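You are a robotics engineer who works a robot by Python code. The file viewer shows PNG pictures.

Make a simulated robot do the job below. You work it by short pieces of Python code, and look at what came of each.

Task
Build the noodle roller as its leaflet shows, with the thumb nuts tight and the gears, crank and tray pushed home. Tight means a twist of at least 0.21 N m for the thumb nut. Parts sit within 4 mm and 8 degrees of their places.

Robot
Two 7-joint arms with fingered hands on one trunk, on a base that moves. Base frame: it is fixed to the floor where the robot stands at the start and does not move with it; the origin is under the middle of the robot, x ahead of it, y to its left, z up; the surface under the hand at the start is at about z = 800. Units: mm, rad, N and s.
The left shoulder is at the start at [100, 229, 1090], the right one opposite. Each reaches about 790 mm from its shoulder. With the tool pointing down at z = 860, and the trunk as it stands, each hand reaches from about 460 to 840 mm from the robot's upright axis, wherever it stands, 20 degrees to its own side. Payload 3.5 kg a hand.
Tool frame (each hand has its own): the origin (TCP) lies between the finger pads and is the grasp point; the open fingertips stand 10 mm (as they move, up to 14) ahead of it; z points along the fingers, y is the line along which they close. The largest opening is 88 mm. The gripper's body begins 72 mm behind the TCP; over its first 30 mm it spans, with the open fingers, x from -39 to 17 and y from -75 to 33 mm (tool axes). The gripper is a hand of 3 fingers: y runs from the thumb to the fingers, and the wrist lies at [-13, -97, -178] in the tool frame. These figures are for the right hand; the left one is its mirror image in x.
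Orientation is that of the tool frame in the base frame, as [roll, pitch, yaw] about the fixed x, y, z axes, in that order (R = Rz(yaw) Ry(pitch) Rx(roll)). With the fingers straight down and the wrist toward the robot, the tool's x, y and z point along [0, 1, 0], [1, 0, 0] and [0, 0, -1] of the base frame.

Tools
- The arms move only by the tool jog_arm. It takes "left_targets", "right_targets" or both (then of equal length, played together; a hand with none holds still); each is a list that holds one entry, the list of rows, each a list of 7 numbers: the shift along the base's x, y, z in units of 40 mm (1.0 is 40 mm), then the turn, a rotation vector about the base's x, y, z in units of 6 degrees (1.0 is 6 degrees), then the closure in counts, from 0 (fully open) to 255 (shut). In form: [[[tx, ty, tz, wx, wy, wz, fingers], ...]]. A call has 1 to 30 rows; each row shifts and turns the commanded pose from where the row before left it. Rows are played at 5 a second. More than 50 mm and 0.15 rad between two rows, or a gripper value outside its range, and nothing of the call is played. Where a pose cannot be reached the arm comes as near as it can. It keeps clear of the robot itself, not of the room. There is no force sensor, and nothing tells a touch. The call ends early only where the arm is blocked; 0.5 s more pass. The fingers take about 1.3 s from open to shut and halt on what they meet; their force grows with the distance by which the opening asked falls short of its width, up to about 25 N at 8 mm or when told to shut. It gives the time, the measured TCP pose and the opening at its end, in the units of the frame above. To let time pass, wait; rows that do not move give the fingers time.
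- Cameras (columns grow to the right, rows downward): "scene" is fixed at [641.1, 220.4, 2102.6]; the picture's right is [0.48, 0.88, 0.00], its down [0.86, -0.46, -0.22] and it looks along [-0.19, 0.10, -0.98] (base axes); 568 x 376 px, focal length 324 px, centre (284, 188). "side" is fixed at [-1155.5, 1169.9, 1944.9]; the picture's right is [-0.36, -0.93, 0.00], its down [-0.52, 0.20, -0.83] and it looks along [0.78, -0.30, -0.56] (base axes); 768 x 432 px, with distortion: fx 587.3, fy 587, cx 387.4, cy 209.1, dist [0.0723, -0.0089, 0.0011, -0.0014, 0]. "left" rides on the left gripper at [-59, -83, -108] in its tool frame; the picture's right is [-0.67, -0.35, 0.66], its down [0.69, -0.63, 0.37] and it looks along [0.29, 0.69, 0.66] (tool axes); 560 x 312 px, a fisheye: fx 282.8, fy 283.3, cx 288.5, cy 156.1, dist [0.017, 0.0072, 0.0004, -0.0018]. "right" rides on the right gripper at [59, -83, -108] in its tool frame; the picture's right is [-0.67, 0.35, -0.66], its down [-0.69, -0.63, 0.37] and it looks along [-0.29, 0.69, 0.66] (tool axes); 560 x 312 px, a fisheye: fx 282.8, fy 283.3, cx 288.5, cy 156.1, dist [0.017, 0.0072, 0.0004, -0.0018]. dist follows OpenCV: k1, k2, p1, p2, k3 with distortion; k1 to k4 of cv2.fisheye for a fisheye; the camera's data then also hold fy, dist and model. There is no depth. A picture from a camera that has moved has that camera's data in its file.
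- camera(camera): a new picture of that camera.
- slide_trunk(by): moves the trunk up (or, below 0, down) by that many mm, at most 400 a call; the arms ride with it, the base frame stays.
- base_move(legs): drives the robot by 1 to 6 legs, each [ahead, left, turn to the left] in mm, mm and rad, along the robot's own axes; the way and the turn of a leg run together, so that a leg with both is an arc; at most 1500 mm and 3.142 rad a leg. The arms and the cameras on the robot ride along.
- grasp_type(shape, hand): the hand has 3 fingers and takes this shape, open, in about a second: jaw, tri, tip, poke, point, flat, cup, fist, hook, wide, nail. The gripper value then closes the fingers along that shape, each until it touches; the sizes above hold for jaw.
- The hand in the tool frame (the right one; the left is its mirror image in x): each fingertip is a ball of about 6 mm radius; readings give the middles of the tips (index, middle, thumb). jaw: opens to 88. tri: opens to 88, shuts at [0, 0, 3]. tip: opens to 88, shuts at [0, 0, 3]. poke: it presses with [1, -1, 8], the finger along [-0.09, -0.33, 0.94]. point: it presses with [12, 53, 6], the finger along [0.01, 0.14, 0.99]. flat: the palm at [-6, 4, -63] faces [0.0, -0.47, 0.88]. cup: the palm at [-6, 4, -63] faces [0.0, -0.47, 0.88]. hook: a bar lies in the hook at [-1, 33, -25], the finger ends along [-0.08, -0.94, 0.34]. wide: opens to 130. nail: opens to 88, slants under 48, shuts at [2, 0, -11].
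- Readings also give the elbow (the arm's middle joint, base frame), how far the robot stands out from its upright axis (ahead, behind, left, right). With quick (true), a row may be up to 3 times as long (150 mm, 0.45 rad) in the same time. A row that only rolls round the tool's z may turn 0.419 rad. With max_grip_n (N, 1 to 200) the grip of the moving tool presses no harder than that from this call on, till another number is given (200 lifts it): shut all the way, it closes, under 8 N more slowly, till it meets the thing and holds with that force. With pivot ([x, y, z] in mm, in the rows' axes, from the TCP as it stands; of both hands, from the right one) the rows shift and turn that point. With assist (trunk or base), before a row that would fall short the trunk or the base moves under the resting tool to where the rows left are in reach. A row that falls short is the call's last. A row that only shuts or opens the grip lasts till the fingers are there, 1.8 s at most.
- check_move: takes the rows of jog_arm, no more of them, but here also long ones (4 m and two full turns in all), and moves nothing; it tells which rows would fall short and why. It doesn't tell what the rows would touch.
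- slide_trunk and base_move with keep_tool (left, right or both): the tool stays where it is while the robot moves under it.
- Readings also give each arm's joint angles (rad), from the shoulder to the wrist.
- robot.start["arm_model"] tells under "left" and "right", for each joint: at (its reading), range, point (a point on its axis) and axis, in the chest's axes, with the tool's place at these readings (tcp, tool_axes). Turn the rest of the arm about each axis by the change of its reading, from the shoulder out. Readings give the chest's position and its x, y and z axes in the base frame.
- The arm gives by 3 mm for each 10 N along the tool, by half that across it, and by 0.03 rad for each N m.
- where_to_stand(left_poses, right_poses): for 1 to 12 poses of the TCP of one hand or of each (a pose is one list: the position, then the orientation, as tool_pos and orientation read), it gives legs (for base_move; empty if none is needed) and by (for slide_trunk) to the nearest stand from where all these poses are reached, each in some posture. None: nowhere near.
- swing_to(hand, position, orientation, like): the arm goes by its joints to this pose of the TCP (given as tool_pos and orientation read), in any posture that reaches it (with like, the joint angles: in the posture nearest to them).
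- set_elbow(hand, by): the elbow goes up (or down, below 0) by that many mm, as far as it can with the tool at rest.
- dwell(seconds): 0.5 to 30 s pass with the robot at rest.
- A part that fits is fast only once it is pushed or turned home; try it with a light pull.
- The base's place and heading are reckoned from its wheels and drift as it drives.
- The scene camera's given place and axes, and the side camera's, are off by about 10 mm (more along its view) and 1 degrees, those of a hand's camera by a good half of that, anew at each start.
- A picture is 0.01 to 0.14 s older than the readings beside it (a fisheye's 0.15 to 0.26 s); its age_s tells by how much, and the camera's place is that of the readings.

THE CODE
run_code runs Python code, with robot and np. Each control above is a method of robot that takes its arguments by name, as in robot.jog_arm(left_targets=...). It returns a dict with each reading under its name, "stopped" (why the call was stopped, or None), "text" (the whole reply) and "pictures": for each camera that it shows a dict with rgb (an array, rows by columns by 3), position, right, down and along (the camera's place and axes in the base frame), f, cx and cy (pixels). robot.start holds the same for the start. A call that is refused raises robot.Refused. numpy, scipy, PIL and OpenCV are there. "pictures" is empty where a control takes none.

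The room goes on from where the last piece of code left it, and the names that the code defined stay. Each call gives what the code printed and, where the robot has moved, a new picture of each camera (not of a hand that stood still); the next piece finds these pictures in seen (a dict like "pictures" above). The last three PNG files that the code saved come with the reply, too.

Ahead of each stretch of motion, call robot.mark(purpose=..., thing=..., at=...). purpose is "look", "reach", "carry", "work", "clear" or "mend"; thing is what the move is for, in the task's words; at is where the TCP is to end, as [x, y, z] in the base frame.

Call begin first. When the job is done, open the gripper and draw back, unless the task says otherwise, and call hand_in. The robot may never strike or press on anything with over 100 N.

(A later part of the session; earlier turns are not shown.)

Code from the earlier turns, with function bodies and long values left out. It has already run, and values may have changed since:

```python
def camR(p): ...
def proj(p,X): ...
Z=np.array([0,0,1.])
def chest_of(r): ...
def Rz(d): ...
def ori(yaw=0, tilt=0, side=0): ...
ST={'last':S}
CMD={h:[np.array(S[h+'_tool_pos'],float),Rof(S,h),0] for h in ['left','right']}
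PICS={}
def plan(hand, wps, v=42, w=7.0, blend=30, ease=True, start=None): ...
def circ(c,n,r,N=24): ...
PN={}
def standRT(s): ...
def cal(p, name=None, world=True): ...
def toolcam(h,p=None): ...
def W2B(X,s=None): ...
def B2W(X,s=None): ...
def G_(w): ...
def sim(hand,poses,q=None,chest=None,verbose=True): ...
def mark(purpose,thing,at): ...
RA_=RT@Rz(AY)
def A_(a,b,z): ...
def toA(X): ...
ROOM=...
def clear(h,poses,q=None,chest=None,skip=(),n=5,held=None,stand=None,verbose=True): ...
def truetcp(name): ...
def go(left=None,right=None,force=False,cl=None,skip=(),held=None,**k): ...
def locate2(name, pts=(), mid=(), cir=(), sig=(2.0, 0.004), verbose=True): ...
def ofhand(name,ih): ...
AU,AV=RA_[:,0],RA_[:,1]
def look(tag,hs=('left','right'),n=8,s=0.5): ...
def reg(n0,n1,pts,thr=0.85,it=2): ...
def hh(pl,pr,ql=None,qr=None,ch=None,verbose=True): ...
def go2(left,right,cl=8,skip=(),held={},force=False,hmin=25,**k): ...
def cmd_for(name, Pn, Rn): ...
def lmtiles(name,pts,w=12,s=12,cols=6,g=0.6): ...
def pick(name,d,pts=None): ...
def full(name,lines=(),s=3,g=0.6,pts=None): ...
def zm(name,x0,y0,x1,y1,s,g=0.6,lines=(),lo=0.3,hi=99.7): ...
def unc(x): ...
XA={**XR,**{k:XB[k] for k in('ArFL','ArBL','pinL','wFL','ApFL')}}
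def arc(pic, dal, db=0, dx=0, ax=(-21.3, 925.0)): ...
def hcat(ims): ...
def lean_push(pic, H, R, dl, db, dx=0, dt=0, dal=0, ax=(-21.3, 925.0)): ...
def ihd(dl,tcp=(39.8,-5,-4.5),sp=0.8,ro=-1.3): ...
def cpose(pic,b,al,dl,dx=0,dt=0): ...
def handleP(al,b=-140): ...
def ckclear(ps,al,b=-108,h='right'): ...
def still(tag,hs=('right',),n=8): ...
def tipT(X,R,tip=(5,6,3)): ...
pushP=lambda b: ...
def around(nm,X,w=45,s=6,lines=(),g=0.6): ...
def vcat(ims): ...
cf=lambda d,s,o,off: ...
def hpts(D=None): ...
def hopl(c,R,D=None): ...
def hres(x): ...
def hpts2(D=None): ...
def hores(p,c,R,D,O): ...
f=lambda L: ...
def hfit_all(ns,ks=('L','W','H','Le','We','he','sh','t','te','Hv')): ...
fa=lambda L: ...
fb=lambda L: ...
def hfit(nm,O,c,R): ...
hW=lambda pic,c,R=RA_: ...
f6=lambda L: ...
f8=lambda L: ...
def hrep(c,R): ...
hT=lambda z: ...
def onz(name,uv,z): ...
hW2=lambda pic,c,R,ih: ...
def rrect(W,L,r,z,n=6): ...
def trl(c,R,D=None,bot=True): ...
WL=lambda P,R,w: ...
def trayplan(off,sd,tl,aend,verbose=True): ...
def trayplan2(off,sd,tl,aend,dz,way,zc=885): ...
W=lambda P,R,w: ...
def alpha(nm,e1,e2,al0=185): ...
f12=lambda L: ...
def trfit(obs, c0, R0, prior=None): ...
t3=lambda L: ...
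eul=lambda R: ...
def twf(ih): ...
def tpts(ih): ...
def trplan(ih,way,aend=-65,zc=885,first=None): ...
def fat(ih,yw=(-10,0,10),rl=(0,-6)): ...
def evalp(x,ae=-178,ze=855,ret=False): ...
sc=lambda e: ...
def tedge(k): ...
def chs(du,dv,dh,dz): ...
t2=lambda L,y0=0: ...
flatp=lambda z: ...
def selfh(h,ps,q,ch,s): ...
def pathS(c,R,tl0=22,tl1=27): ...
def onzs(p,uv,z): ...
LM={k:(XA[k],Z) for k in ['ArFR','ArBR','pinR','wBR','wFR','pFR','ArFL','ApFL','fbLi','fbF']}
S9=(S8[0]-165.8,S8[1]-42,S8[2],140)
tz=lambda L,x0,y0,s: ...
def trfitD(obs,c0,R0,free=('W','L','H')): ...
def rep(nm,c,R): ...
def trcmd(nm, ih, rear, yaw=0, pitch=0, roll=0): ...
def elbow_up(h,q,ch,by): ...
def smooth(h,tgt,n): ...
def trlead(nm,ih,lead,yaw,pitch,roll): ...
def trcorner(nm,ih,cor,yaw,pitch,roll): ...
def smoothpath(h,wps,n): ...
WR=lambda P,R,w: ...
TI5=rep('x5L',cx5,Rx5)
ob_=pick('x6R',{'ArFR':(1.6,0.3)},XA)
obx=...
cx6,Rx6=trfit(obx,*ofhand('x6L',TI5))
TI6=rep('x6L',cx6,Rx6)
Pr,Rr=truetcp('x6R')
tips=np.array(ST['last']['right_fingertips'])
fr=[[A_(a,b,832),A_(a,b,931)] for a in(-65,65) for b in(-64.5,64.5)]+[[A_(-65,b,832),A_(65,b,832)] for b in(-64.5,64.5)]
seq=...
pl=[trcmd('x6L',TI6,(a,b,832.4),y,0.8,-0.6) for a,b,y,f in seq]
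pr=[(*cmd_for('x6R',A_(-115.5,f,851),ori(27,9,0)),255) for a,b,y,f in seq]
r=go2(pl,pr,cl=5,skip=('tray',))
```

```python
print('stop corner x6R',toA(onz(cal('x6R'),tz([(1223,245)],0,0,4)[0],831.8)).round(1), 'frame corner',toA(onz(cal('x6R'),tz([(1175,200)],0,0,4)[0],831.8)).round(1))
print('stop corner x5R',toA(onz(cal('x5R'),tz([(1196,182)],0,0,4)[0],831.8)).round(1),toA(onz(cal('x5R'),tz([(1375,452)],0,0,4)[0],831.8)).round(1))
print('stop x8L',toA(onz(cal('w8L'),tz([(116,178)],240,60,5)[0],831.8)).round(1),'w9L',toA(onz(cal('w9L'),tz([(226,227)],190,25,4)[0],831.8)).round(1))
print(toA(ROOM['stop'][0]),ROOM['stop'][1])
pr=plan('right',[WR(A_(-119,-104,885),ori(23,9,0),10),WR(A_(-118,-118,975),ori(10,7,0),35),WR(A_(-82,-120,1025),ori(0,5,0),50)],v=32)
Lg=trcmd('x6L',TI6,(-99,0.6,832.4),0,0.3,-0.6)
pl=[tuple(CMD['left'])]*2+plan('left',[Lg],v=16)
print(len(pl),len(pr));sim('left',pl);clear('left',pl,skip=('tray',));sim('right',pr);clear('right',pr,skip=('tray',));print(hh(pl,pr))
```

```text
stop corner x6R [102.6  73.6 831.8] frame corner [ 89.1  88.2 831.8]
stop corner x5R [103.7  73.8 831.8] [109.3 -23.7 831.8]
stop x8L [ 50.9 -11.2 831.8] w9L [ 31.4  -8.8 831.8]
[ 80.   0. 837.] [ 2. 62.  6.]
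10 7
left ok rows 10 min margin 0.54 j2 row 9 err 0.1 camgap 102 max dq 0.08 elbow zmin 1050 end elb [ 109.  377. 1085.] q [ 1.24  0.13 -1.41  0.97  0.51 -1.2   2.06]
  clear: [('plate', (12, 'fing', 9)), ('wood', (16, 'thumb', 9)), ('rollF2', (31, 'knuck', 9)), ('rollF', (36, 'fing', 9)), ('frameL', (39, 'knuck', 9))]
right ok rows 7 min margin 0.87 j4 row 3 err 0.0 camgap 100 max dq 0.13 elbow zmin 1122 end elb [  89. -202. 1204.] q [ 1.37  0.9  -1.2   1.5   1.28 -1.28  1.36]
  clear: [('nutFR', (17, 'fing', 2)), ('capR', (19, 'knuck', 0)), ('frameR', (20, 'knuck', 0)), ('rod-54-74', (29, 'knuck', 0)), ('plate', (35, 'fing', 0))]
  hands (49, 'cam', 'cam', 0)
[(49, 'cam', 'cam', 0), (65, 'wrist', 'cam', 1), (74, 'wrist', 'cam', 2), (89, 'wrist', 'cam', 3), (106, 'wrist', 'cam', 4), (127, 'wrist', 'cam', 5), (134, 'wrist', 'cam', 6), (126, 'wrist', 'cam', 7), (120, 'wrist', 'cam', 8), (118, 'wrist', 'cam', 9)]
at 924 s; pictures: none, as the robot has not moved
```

```python
print('stop corner x6R',toA(onz('x6R',tz([(1223,245)],0,0,4)[0],831.8)).round(1), 'frame corner',toA(onz('x6R',tz([(1175,200)],0,0,4)[0],831.8)).round(1))
print('stop corner x5R',toA(onz('x5R',tz([(1196,182)],0,0,4)[0],831.8)).round(1),toA(onz('x5R',tz([(1375,452)],0,0,4)[0],831.8)).round(1))
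print('stop w8L',toA(onz('w8L',tz([(116,178)],240,60,5)[0],831.8)).round(1),'w9L',toA(onz('w9L',tz([(226,227)],190,25,4)[0],831.8)).round(1))
pr=plan('right',[WR(A_(-121,-104,885),ori(23,9,0),10),WR(A_(-124,-118,975),ori(10,7,0),35),WR(A_(-82,-120,1025),ori(0,5,0),50)],v=32)
Lg=trcmd('x6L',TI6,(-100,0.6,832.4),0,0.3,-0.6)
pl=[tuple(CMD['left'])]+plan('left',[Lg],v=16)
r=go2(pl,pr+[pr[-1]]*(len(pl)-len(pr)),cl=8,skip=('tray',));print(r['left_fingertips'],r['left_width'])
look('x8',('left','right'));print(ST['last']['left_fingertips'])
PN['x8L']=PN['x6L'].copy();PN['x8R']=PN['x3R'].copy()
vcat([full('x8L',trl(*ofhand('x8L',TI6)),s=2,pts=XA),full('x8R',trl(*ofhand('x8L',TI6)),s=2,pts=XA)]).save('a.png')
```

```text
stop corner x6R [ 79.4  50.1 831.8] frame corner [ 66.2  65.5 831.8]
stop corner x5R [ 80.9  50.8 831.8] [ 83.1 -49.6 831.8]
stop w8L [ 84.1 -50.5 831.8] w9L [113.3 -54.4 831.8]
left ok rows 9 min margin 0.54 j2 row 8 err 0.1 camgap 102 max dq 0.08 elbow zmin 1050 end elb [ 109.  378. 1085.] q [ 1.23  0.14 -1.41  0.97  0.51 -1.2   2.06]
  clear: [('plate', (12, 'fing', 8)), ('wood', (16, 'thumb', 8)), ('rollF2', (32, 'knuck', 8)), ('rollF', (37, 'fing', 8))]
right ok rows 9 min margin 0.85 j4 row 4 err 0.0 camgap 100 max dq 0.12 elbow zmin 1121 end elb [  89. -202. 1203.] q [ 1.37  0.9  -1.19  1.5   1.28 -1.28  1.36]
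  clear: [('capR', (19, 'knuck', 0)), ('frameR', (20, 'knuck', 0)), ('nutFR', (20, 'knuck', 0)), ('rod-54-74', (29, 'knuck', 0))]
  hands (48, 'cam', 'cam', 0)
t 925.9 stopped None base [-286.2, 107.1, 0.27] chest [-294.3, 103.3, 1210.2]
left T [370.5 102.5 851.4] err [-0.2 -1.8  0.3] rot err [ 0.43 -0.1   0.05] w 0.0 elb [  89.  367. 1085.] q [ 1.23  0.13 -1.4   0.98  0.5  -1.22  2.05]
right T [ 379.3  -17.1 1024.9] err [-2.4  0.9 -0.1] rot err [-0.17  0.04 -0.03] w 48.7 elb [  50. -214. 1205.] q [ 1.37  0.9  -1.19  1.52  1.27 -1.3   1.38]
[[-5.3, 2.3, 3.3], [9.4, 1.9, 3.0], [0.4, -6.6, 2.1]] 0.0
left settled [397.2 126.9 851.9] err [-0.5 -0.6  0.7] [ 0.45 -0.14  0.04]
[[-5.3, 2.3, 3.3], [9.4, 1.9, 3.0], [0.4, -6.6, 2.1]]
at 926 s; pictures: scene, right, left, side, a.png
```

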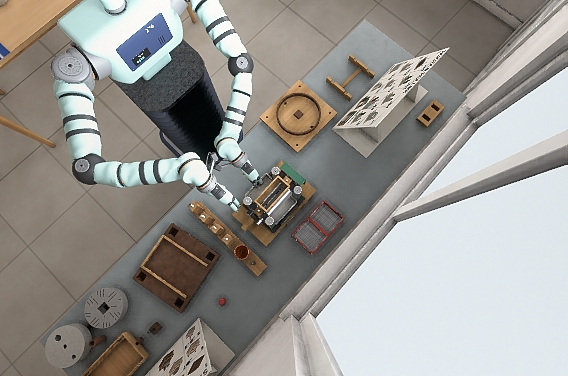

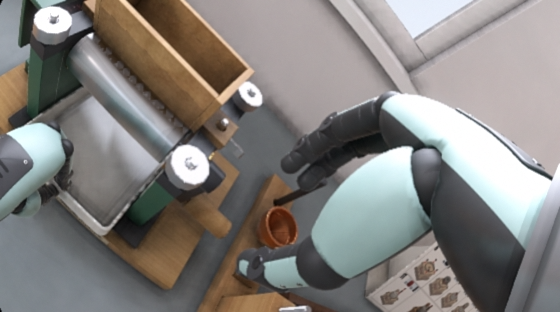

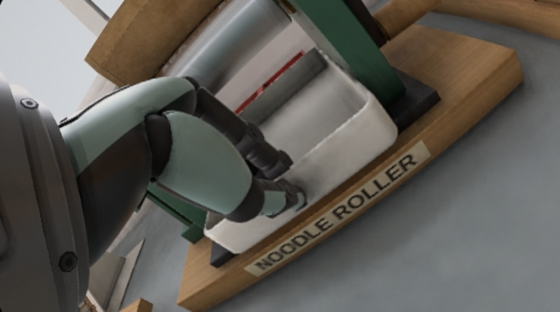

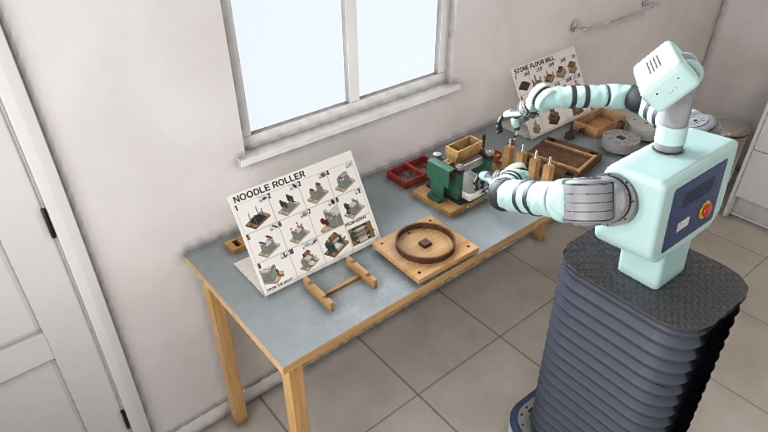

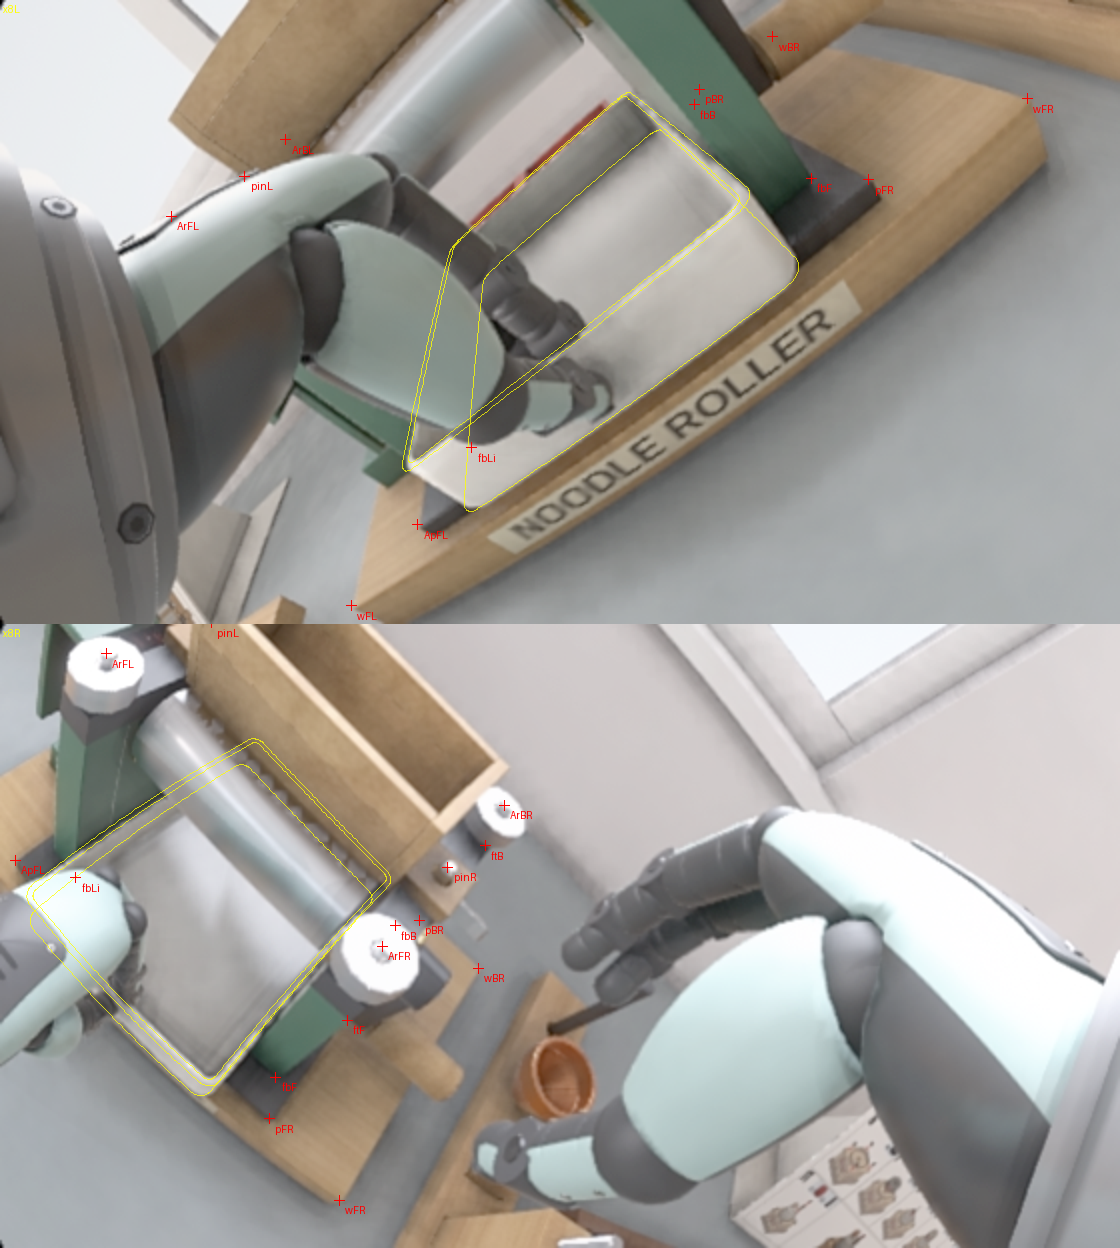

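```python
pl=[trcmd('x6L',TI6,(a,0.8,z),0,0.1,-0.6) for a,z in ((-96,831.8),(-92,831.3),(-89,831.2),(-87,831.2))]
r=go(left=pl,skip=('tray',),cl=5);print(r['left_fingertips'],r['left_width'])
look('x9',('left','right'));print(ST['last']['left_fingertips'])
PN['x9L']=PN['x6L'].copy();PN['x9R']=PN['x3R'].copy()
reg('v1R','x9R',{k:v for k,v in LM.items() if k not in('fbLi',)})
zm('x9L',160,20,560,312,4,g=0.7).save('a.png')
zm('x9R',0,80,250,312,6,g=0.6).save('b.png')
lmtiles('x9L',{k:XA[k] for k in ['wFR','pFR','ApFL','wFL','fbF']},cols=5).save('c.png')
```

```text
left ok rows 4 min margin 0.50 j2 row 3 err 0.0 camgap 102 max dq 0.06 elbow zmin 1086 end elb [ 106.  365. 1088.] q [ 1.24  0.1  -1.4   0.86  0.5  -1.11  2.  ]
  clear: [('plate', (8, 'thumb', 3)), ('wood', (14, 'thumb', 1)), ('rollF2', (19, 'knuck', 3)), ('rollF', (24, 'fing', 3))]
t 927.4 stopped None base [-286.3, 107.0, 0.27] chest [-297.3, 102.5, 1210.1]
left T [378.  101.2 850.8] err [-5.7 -3.   0.9] rot err [ 0.36 -0.02 -0.26] w 0.0 elb [  90.  353. 1090.] q [ 1.24  0.1  -1.4   0.9   0.5  -1.15  2.01]
[[-4.8, -1.2, 2.2], [8.7, 0.5, 1.6], [0.1, -9.7, 3.3]] 0.0
left settled [405.8 124.1 850.7] err [-5.  -3.6  0.8] [ 0.34  0.04 -0.32]
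[[-4.8, -1.2, 2.2], [8.7, 0.5, 1.6], [0.1, -9.7, 3.3]]
locate x9R [ 1.   2.4 -0. ] [ 0.1   0.07 -0.14] [ 0.2  0.1 -0.5 -0.3 -0.1 -0.2 -0.7  0.   0.1  0.3  0.4  0.7 -0.5  0.1  4.  -2. ]
['ArFR', 'ArBR', 'pinR', 'wBR', 'wFR', 'pFR', 'ArFL', 'ApFL']
at 928 s; pictures: scene, left, side, a.png, b.png, c.png
```

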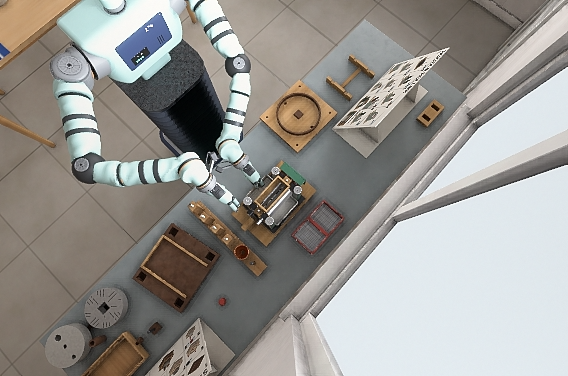

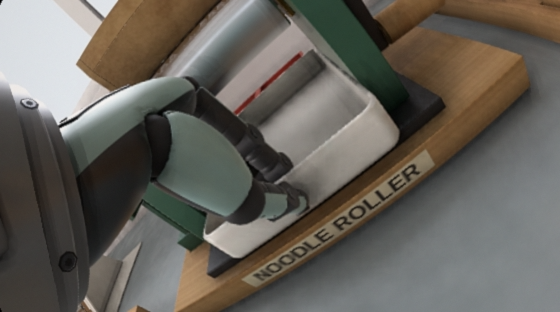

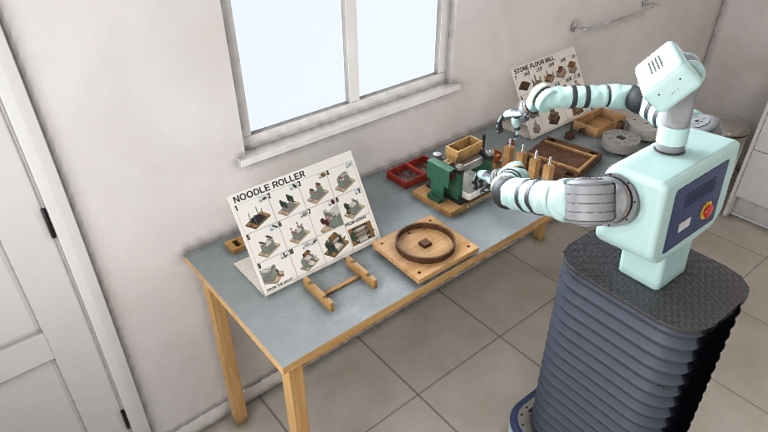

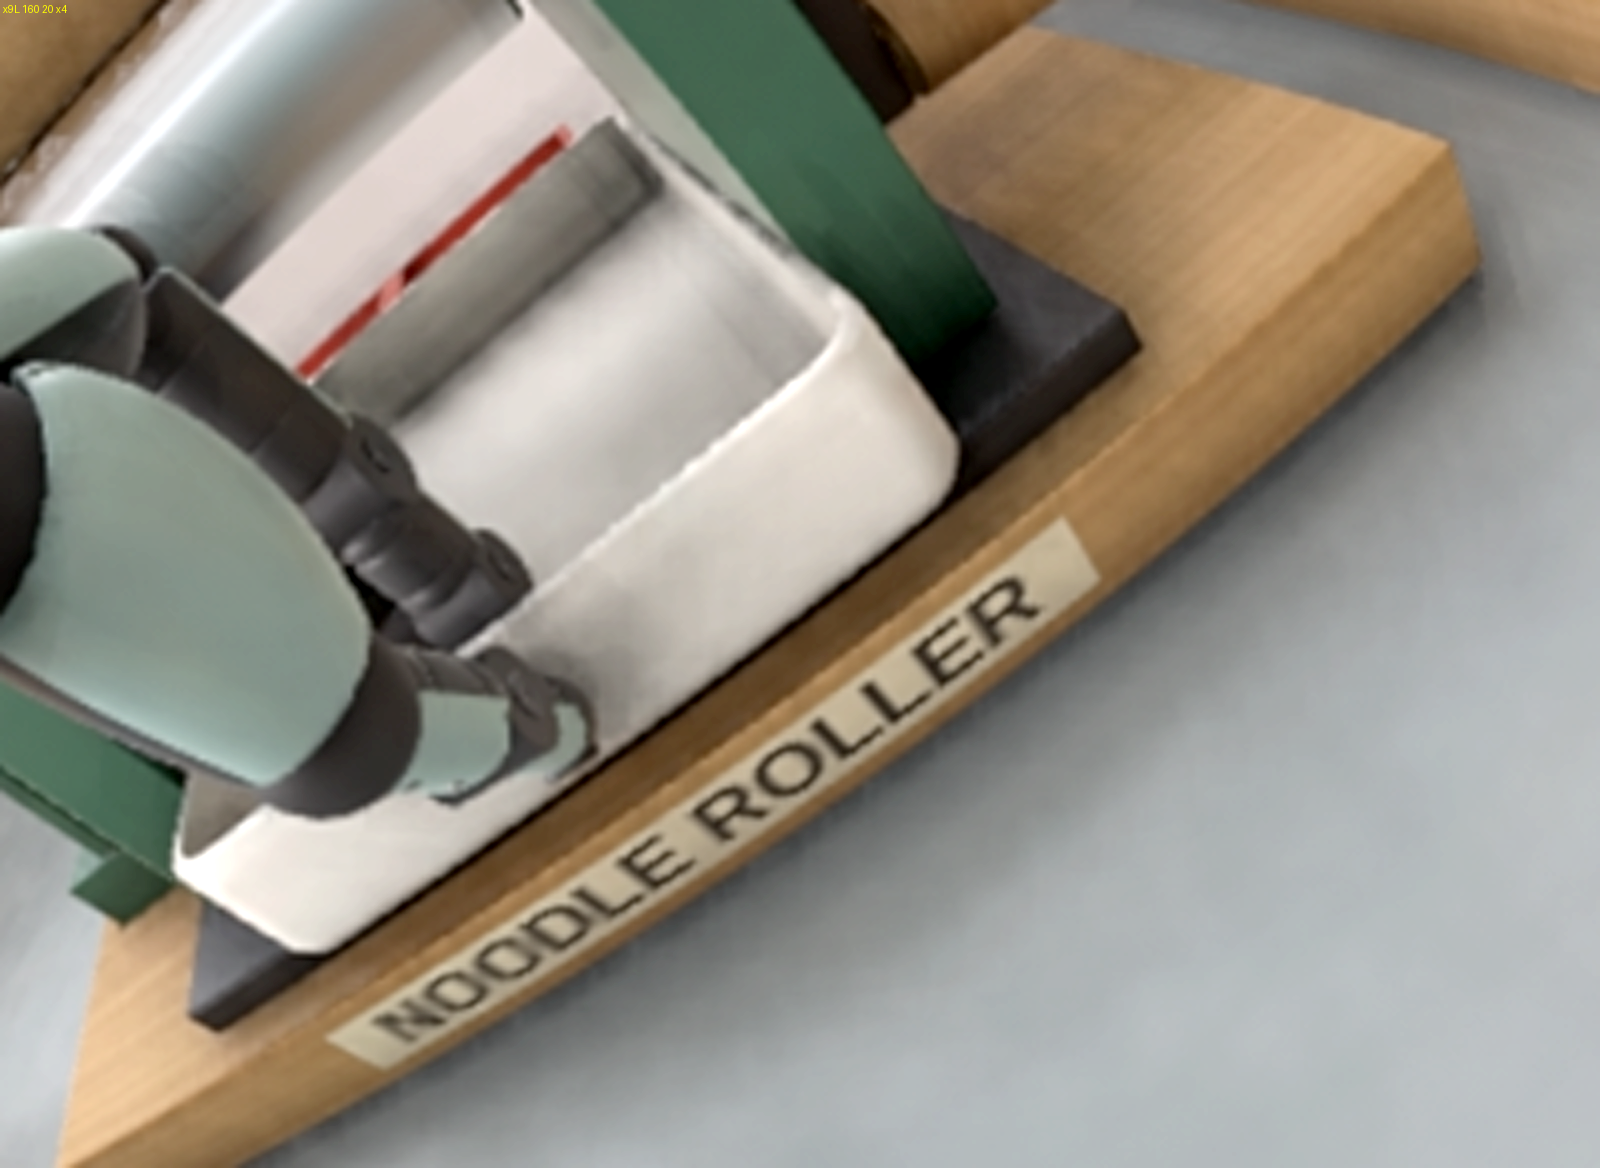

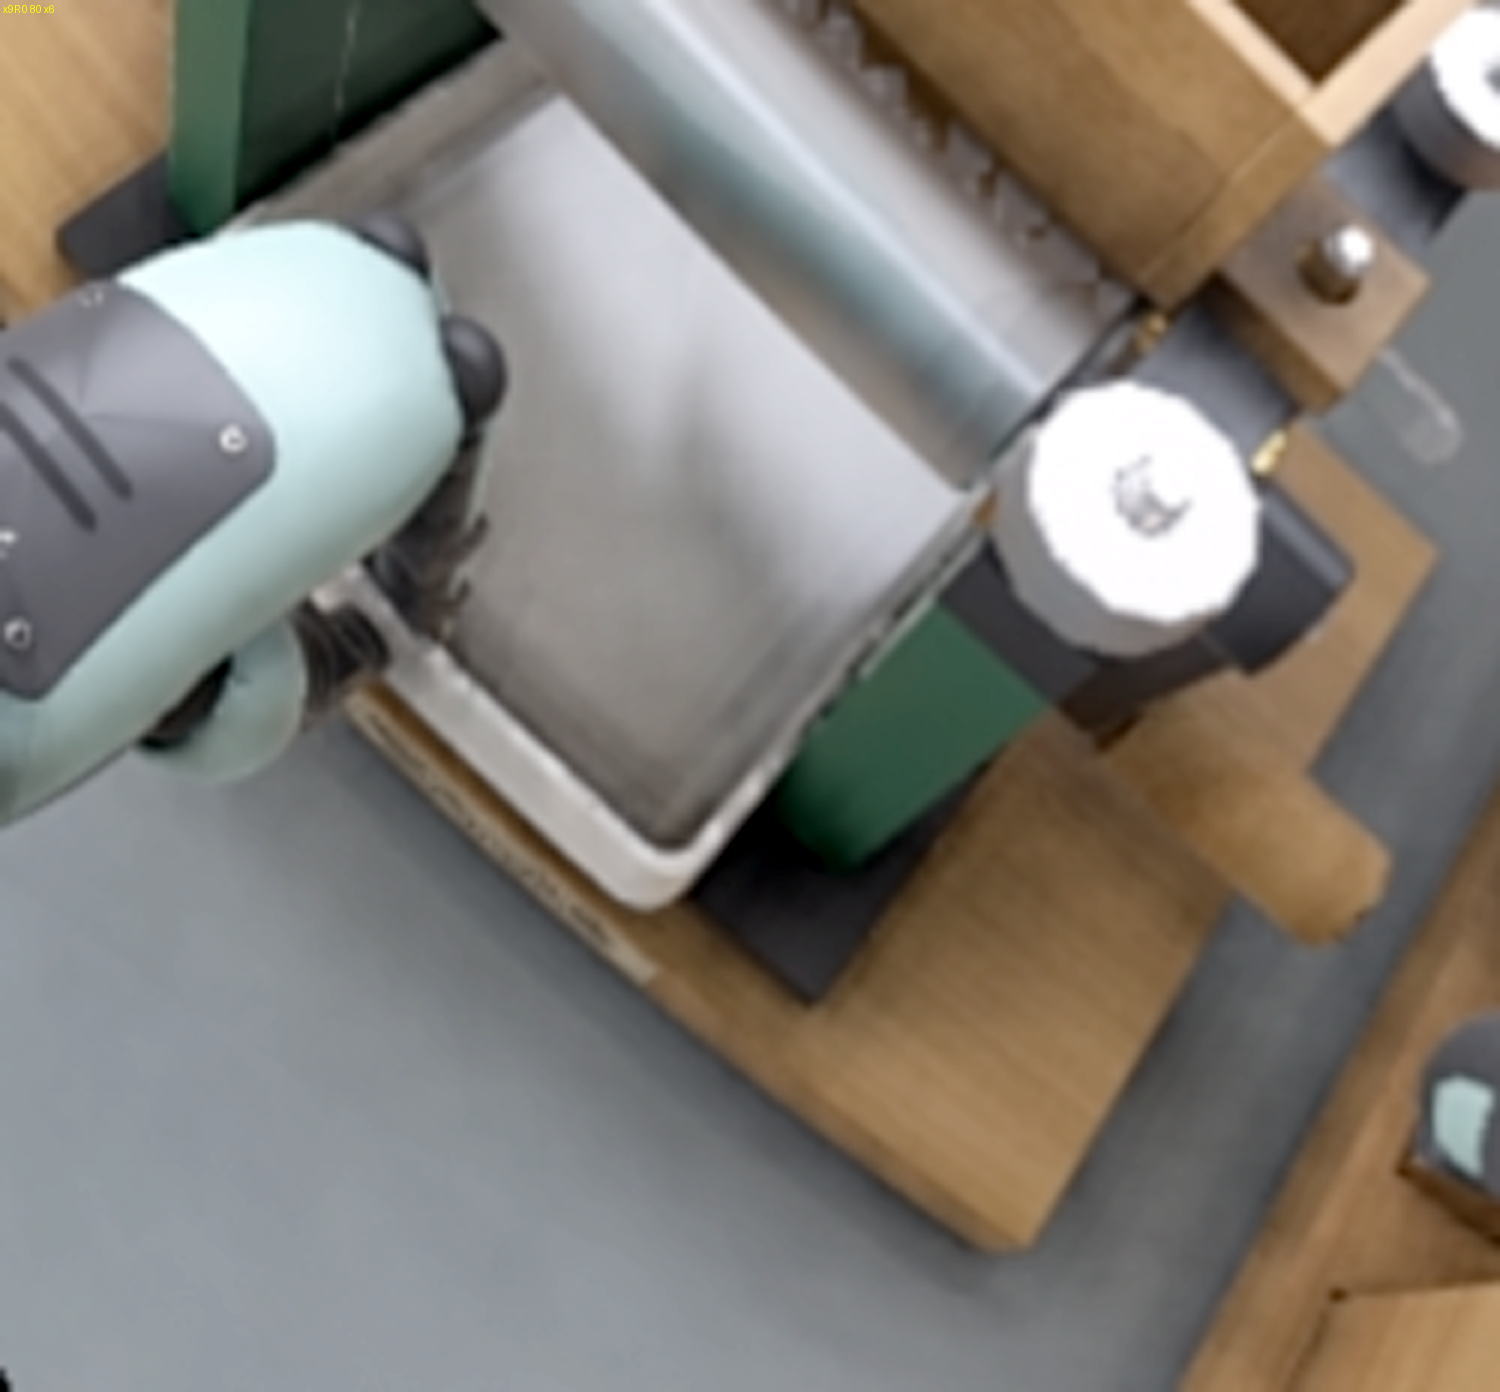

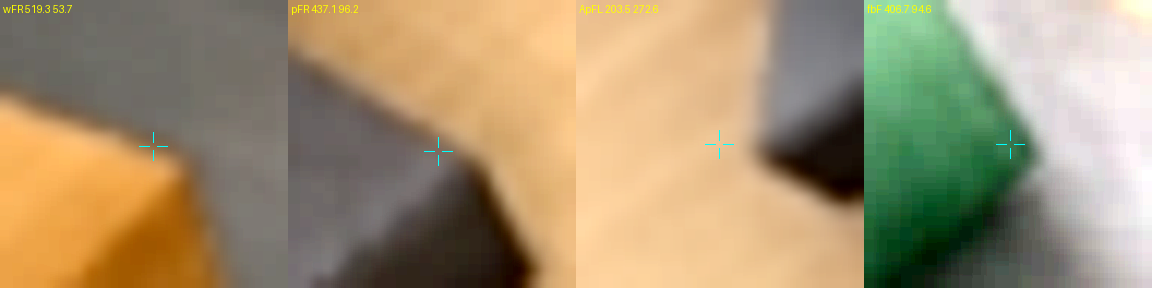

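```python
ob_=pick('x9L',{'wFR':(2.9,1.1),'pFR':(2.7,0.4),'ApFL':(3.0,1.0),'fbF':(2.6,1.2)},XA)
locate2('x9L',pts=[(XA[k],uv,1.0) for k,uv in ob_.items()],sig=(2.0,0.005))
obx={'x9L':{'rb':tz([(350,937),(480,852),(650,733),(800,622),(920,524)],160,20,4),'rt':tz([(205,858),(540,597),(690,478),(810,372)],160,20,4),'ft':tz([(635,138),(830,278)],160,20,4),'lt':tz([(585,132),(450,252),(325,370)],160,20,4),'nt':tz([(183,800),(174,845)],160,20,4)},
     'x9R':{'rb':tz([(420,728),(520,818),(615,898)],0,80,6),'nt':tz([(260,205),(470,58)],0,80,6),'ft':tz([(705,873),(770,790)],0,80,6)}}
cx9,Rx9=trfit(obx,*ofhand('x9L',TI6));rep('x9L',cx9,Rx9)
cx9b,Rx9b,D9=trfitD(obx,A_(-7,0,831.8),RA_@Rz(-90),free=('W','L','H'));print(toA(cx9b).round(1),eul(RA_.T@Rx9b@Rz(90)),'rear',toA(cx9b)[0]-D9['L'],'lead',toA(cx9b)[0]+D9['L'])
vcat([full('x9L',trl(cx9,Rx9),s=2),full('x9R',trl(cx9,Rx9),s=2)]).save('a.png')
```

```text
locate x9L [-0.4  1.3  0. ] [-0.04 -0.01 -0.34] [-0.4 -0.3  0.2  0.6 -0.1  0.   0.2 -0.3]
rms 0.89
tray [ -9.8  -0.6 833.3] ypr [1.  0.3 0.5] corners z [np.float64(834.3), np.float64(833.2), np.float64(833.4), np.float64(832.3)] lead [ 75.2   0.9 832.9] rear [-94.8  -2.1 833.8]
 tcp in tray [ -2.7 -78.5  17. ] tool z in tray [ 0.09   0.327 -0.941] tool y in tray [-0.054  0.945  0.323]
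rms 0.82 {'W': np.float64(63.0), 'L': np.float64(84.0), 'H': np.float64(27.4), 't': 3.0, 'r': 7.0}
[ -9.4  -1.1 831.8] [0.5 0.  0. ] rear -93.33278969077506 lead 74.5735818611557
at 928 s; pictures: a.png
```

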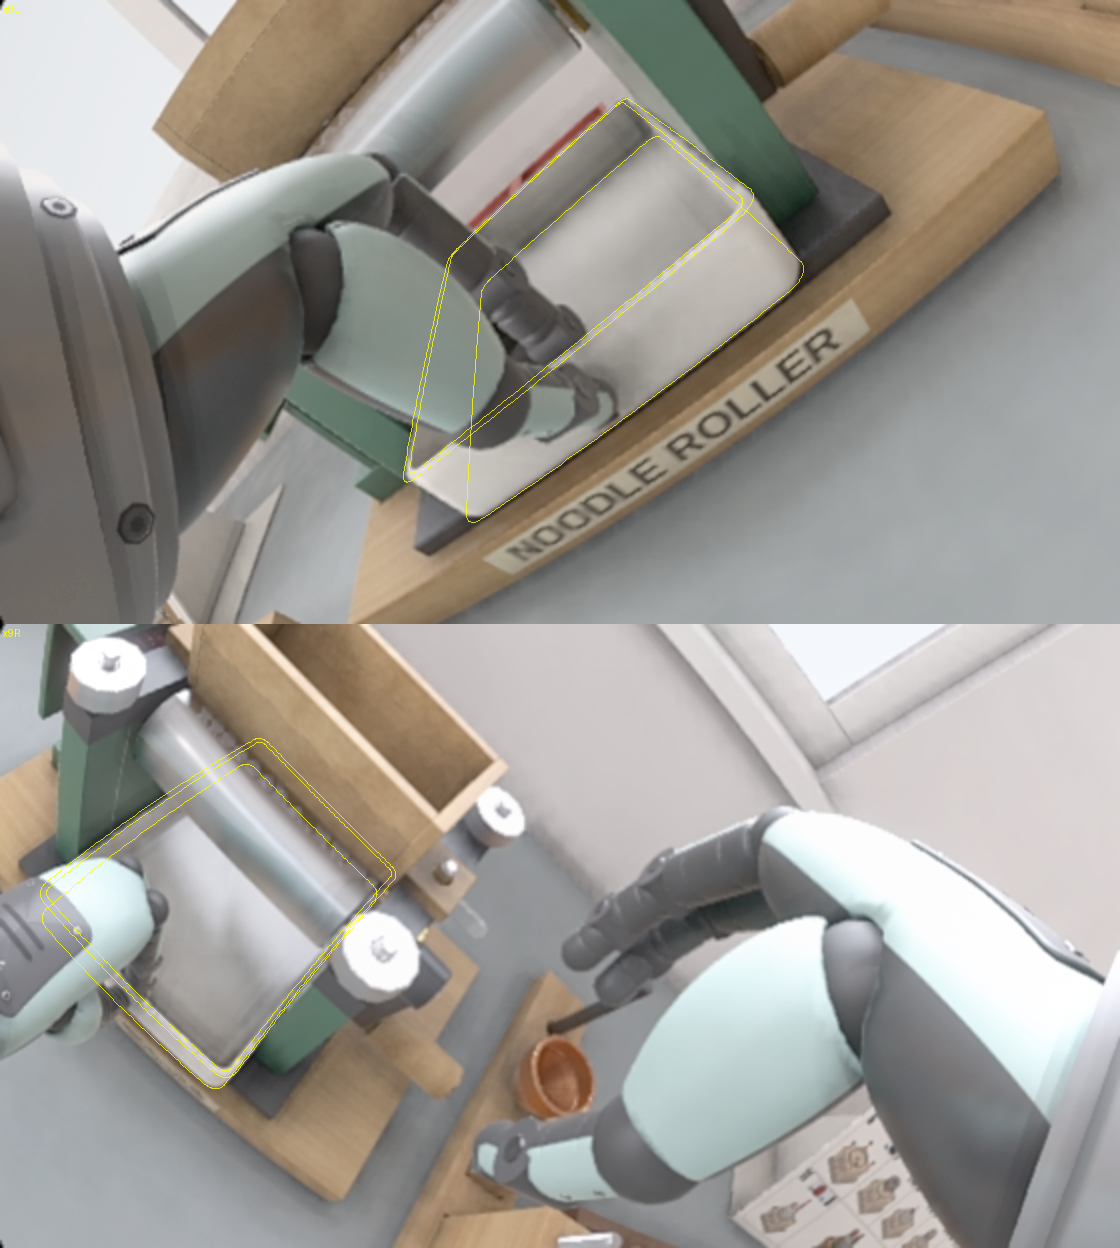

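```python
def gl(b0=90.5,b1=104.5,r=23.5):
    return [circ(A_(a,b,924.6),AV,r) for a in(-21.6,21.6) for b in (b0,b1)]
try:
    L=gl()
except Exception as e: print(e);L=[]
hcat([zm('w5L',70,230,150,312,8,g=0.5),zm('w4L',120,260,200,312,8,g=0.5)]).save('a.png')
zm('x9R',10,0,110,50,10,g=0.5).save('b.png')
print([k for k in PICS][-80:])
```

```text
['l9R', 'm1L', 'm1R', 'm2L', 'm3L', 'm4L', 'm5L', 'm6L', 'm7L', 'n1_L', 'n1_R', 'n2_R', 'n3_R', 'p1R', 'p2R', 'p3R', 'p4R', 'p5R', 'p6R', 'p7R', 'p8R', 'p9R', 'p10R', 'p11R', 'p12R', 'p13R', 'p14R', 'p15R', 'p16R', 'p17R', 'p18R', 'p19R', 'p20R', 'p21R', 'p22R', 'u1R', 'u2R', 'u3R', 'u4R', 'u5R', 'u6R', 'u7R', 'u8R', 'v0L', 'v1L', 'v1R', 'w0L', 'w1L', 'w2L', 'w3L', 'w4L', 'w4R', 'w5L', 'w5R', 'w6L', 'w6R', 'w7L', 'w7R', 'w8L', 'w8R', 'w9L', 'w9R', 'x1L', 'x1R', 'x2L', 'x2R', 'x3L', 'x3R', 'x4L', 'x4R', 'x5L', 'x5R', 'x6L', 'x6R', 'x7L', 'x7R', 'x8L', 'x8R', 'x9L', 'x9R']
at 928 s; pictures: a.png, b.png
```

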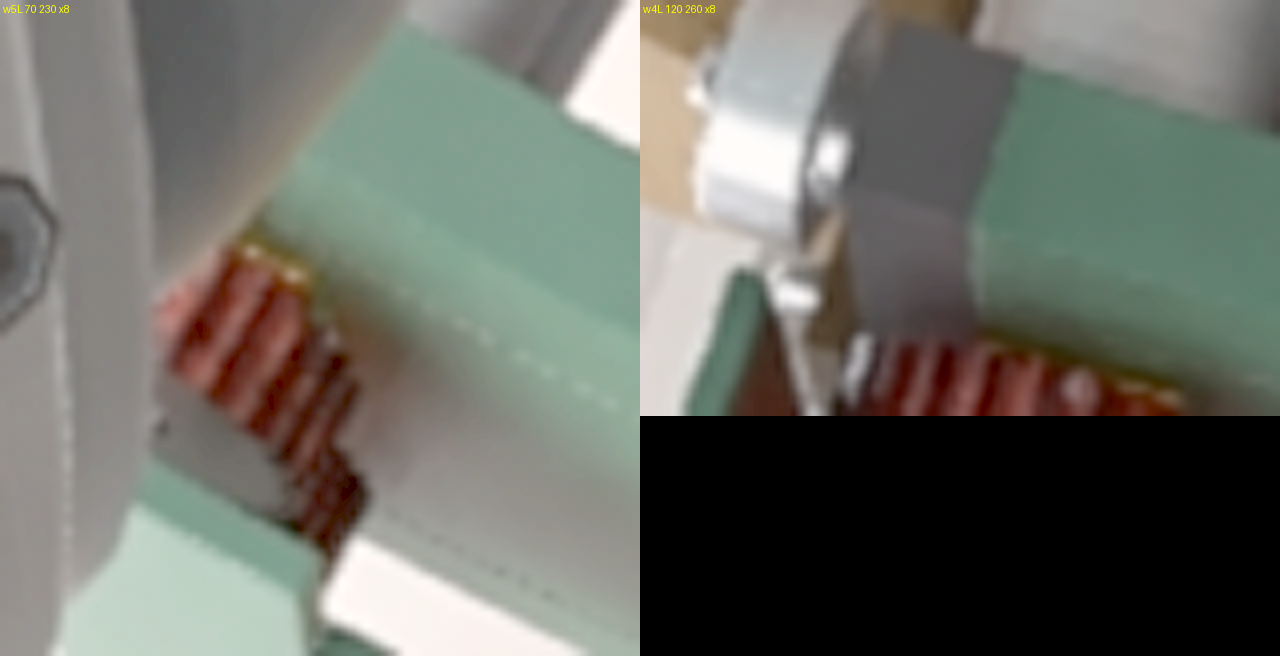

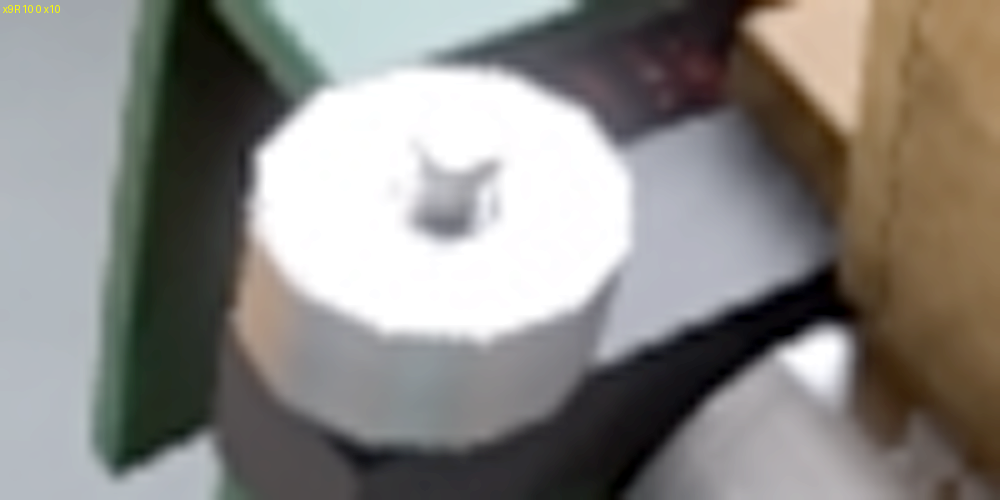

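```python
P,R,G=CMD['left'];au=standRT(9)[0].T@AU
rel_=[(P,R,G_(8)),(P-au*2,R,G_(16)),(P-au*5,R,G_(24))]
out=plan('left',[(P-au*7+Z*30,R,G_(28)),WL(A_(-135,40,915),ori(-8,22,0),60),WL(A_(-165,165,905),ori(-14,27,0),88)],v=28,start=rel_[-1],blend=20)
ROOM['tray']=(A_(-8,0,844.6),np.array([63.3,85,12.85]),RA_@Rz(-90))
clear('left',out[1:],n=6);print(selfh('left',rel_+out,ST['last']['left_joint angles'],chest_of(ST['last']),S9))
# where the gears would show
tc=toolcam('left');Pe,Re=B2W(out[-1][0]),standRT(9)[0]@out[-1][1]
pp=dict(cal('x9L'));pp['position']=Pe+Re@tc['position'];M=camR(tc)@Re.T;pp['right'],pp['down'],pp['along']=M
print(toA(pp['position']).round(0),proj(pp,np.array([A_(-45,97,925),A_(21,97,925),A_(-65,84,832),A_(-94,0,845)])).round(0))
sim('left',rel_+out)
```

```text
clear: [('rollF2', (19, 'fing', 0)), ('tray', (22, 'thumb', 0)), ('rollF', (25, 'fing', 0)), ('nutFL', (26, 'fing', 2)), ('frameL', (30, 'fing', 1)), ('capL', (30, 'fing', 1))]
(173, 'fore', 1)
[-306.  146.  955.] [[293.  79.]
 [281.  83.]
 [377. 135.]
 [435.  62.]]
left ok rows 13 min margin 0.49 j2 row 0 err 0.0 camgap 102 max dq 0.20 elbow zmin 1087 end elb [  74.  593. 1125.] q [ 1.09  0.87 -1.46  1.87  0.23 -1.16  2.  ]
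at 928 s; pictures: none, as the robot has not moved
```

```python
mark('clear','tray',out[-1][0])
r=go(left=rel_+out,skip=('tray',),cl=5,max_grip_n=200)
look('y1',('left','right'))
PN['y1L']=PN['x9L'].copy();PN['y1R']=PN['x9R'].copy()
reg('x9R','y1R',{k:v for k,v in LM.items() if k not in('fbLi','ApFL')})
full('y1L',trl(A_(-9,-0.6,831.8),RA_@Rz(-90))+gl(),pts=XA).save('a.png')
full('y1R',trl(A_(-9,-0.6,831.8),RA_@Rz(-90))).save('b.png')
```

```text
left ok rows 13 min margin 0.49 j2 row 0 err 0.0 camgap 102 max dq 0.20 elbow zmin 1087 end elb [  74.  593. 1125.] q [ 1.09  0.87 -1.46  1.87  0.23 -1.16  2.  ]
  clear: [('plate', (8, 'thumb', 0)), ('wood', (12, 'thumb', 1)), ('rollF2', (19, 'fing', 4)), ('rollF', (20, 'fing', 3))]
t 931.8 stopped None base [-286.2, 107.1, 0.27] chest [-293.7, 106.3, 1209.2]
left T [302.4 270.6 904.5] err [-2.3  2.  -0.5] rot err [ 0.23 -0.03 -0.01] w 81.2 elb [  68.  584. 1128.] q [ 1.11  0.88 -1.48  1.91  0.24 -1.2   2.03]
left settled [324.3 290.8 906. ] err [-1.9  1.4  1. ] [ 0.3  -0.23 -0.07]
locate y1R [0.5 0.9 0.2] [ 0.13  0.03 -0.04] [-0.1 -0.1 -0.   0.1 -0.   0.1 -0.   0.1  0.2  0.1 -0.1  0.1 -0.1 -0.   0.2 -0.2]
['ArFR', 'ArBR', 'pinR', 'wBR', 'wFR', 'pFR', 'ArFL', 'fbF']
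at 932 s; pictures: scene, left, side, a.png, b.png
```

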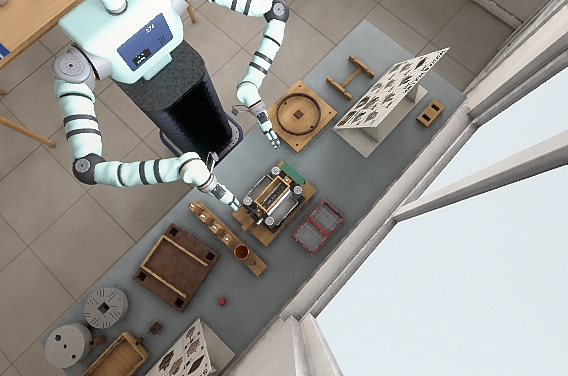

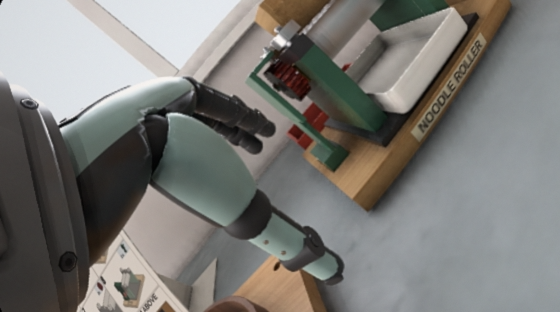

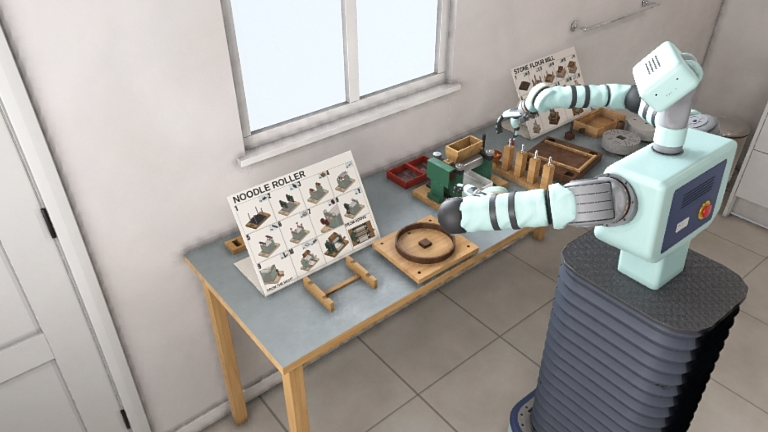

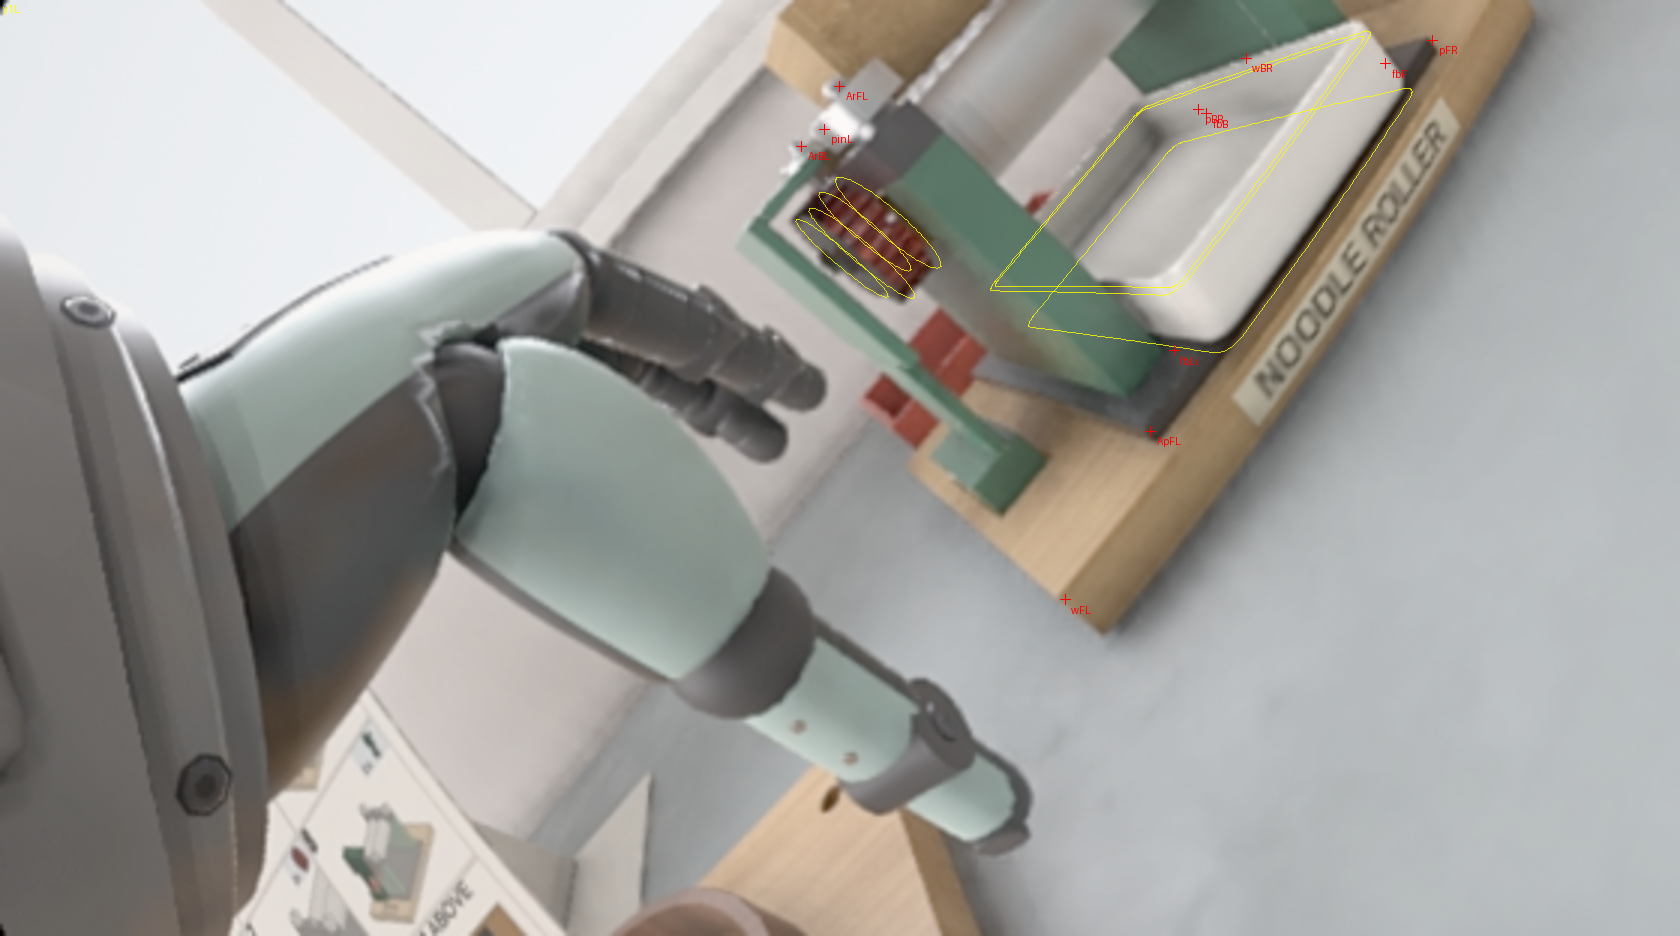

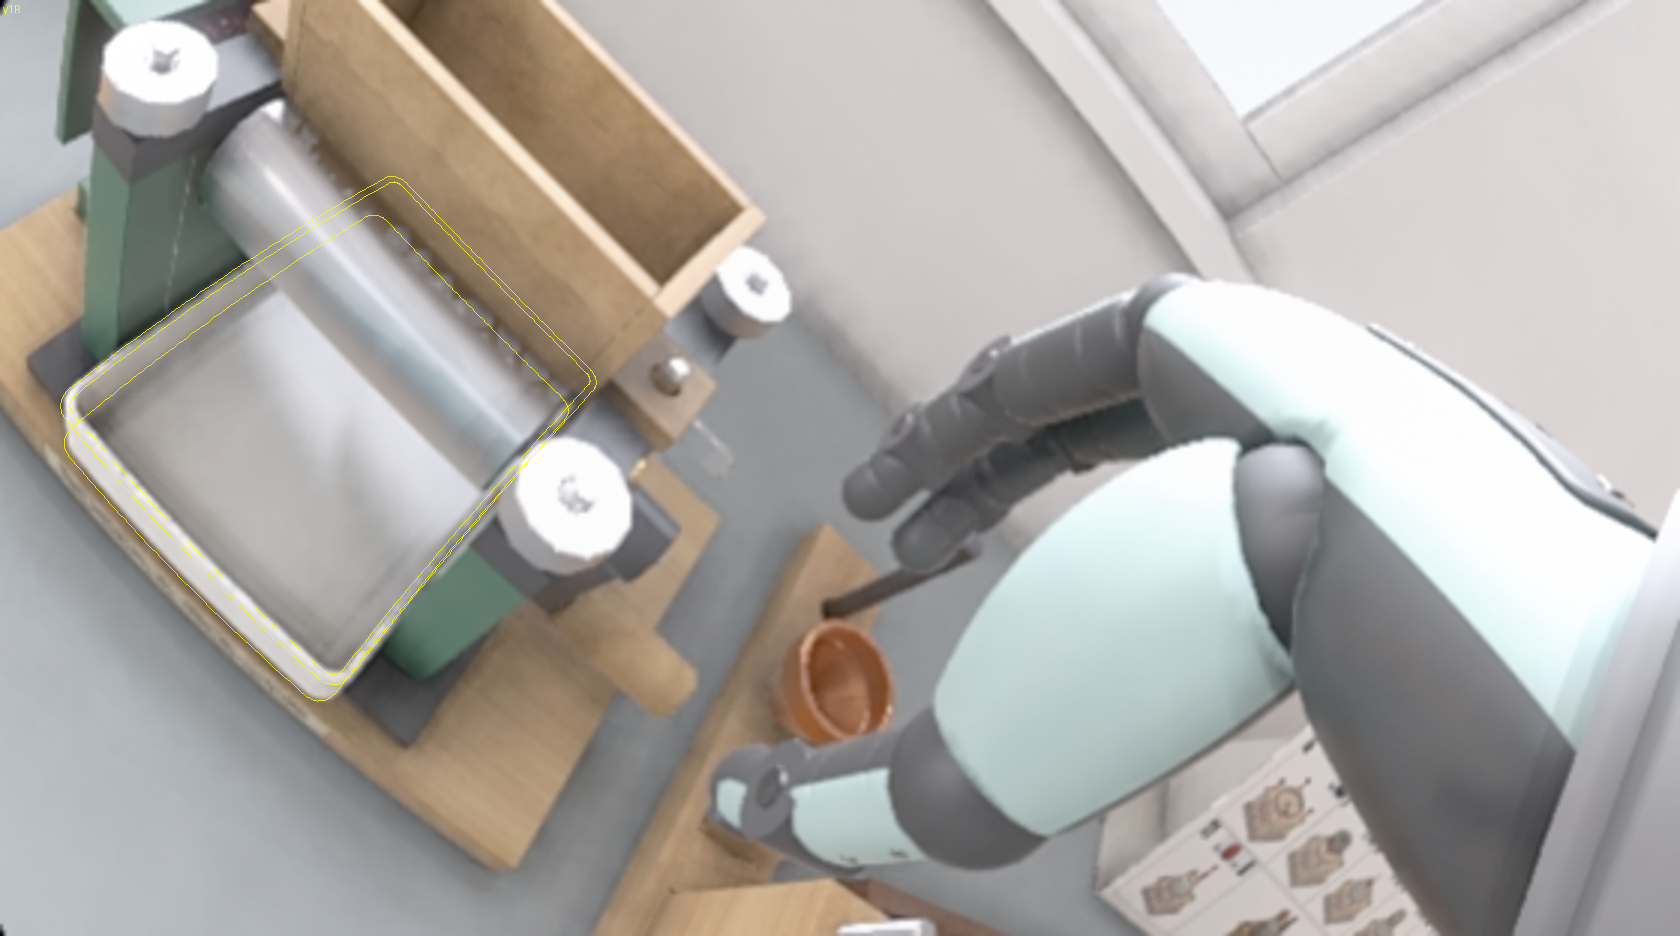

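```python
zm('y1L',330,0,520,160,8,g=0.7).save('a.png')
zm('y1L',240,10,350,130,10,g=0.55).save('b.png')
zm('y1R',0,90,250,300,6,g=0.7).save('c.png')
```

```text
at 932 s; pictures: a.png, b.png, c.png
```

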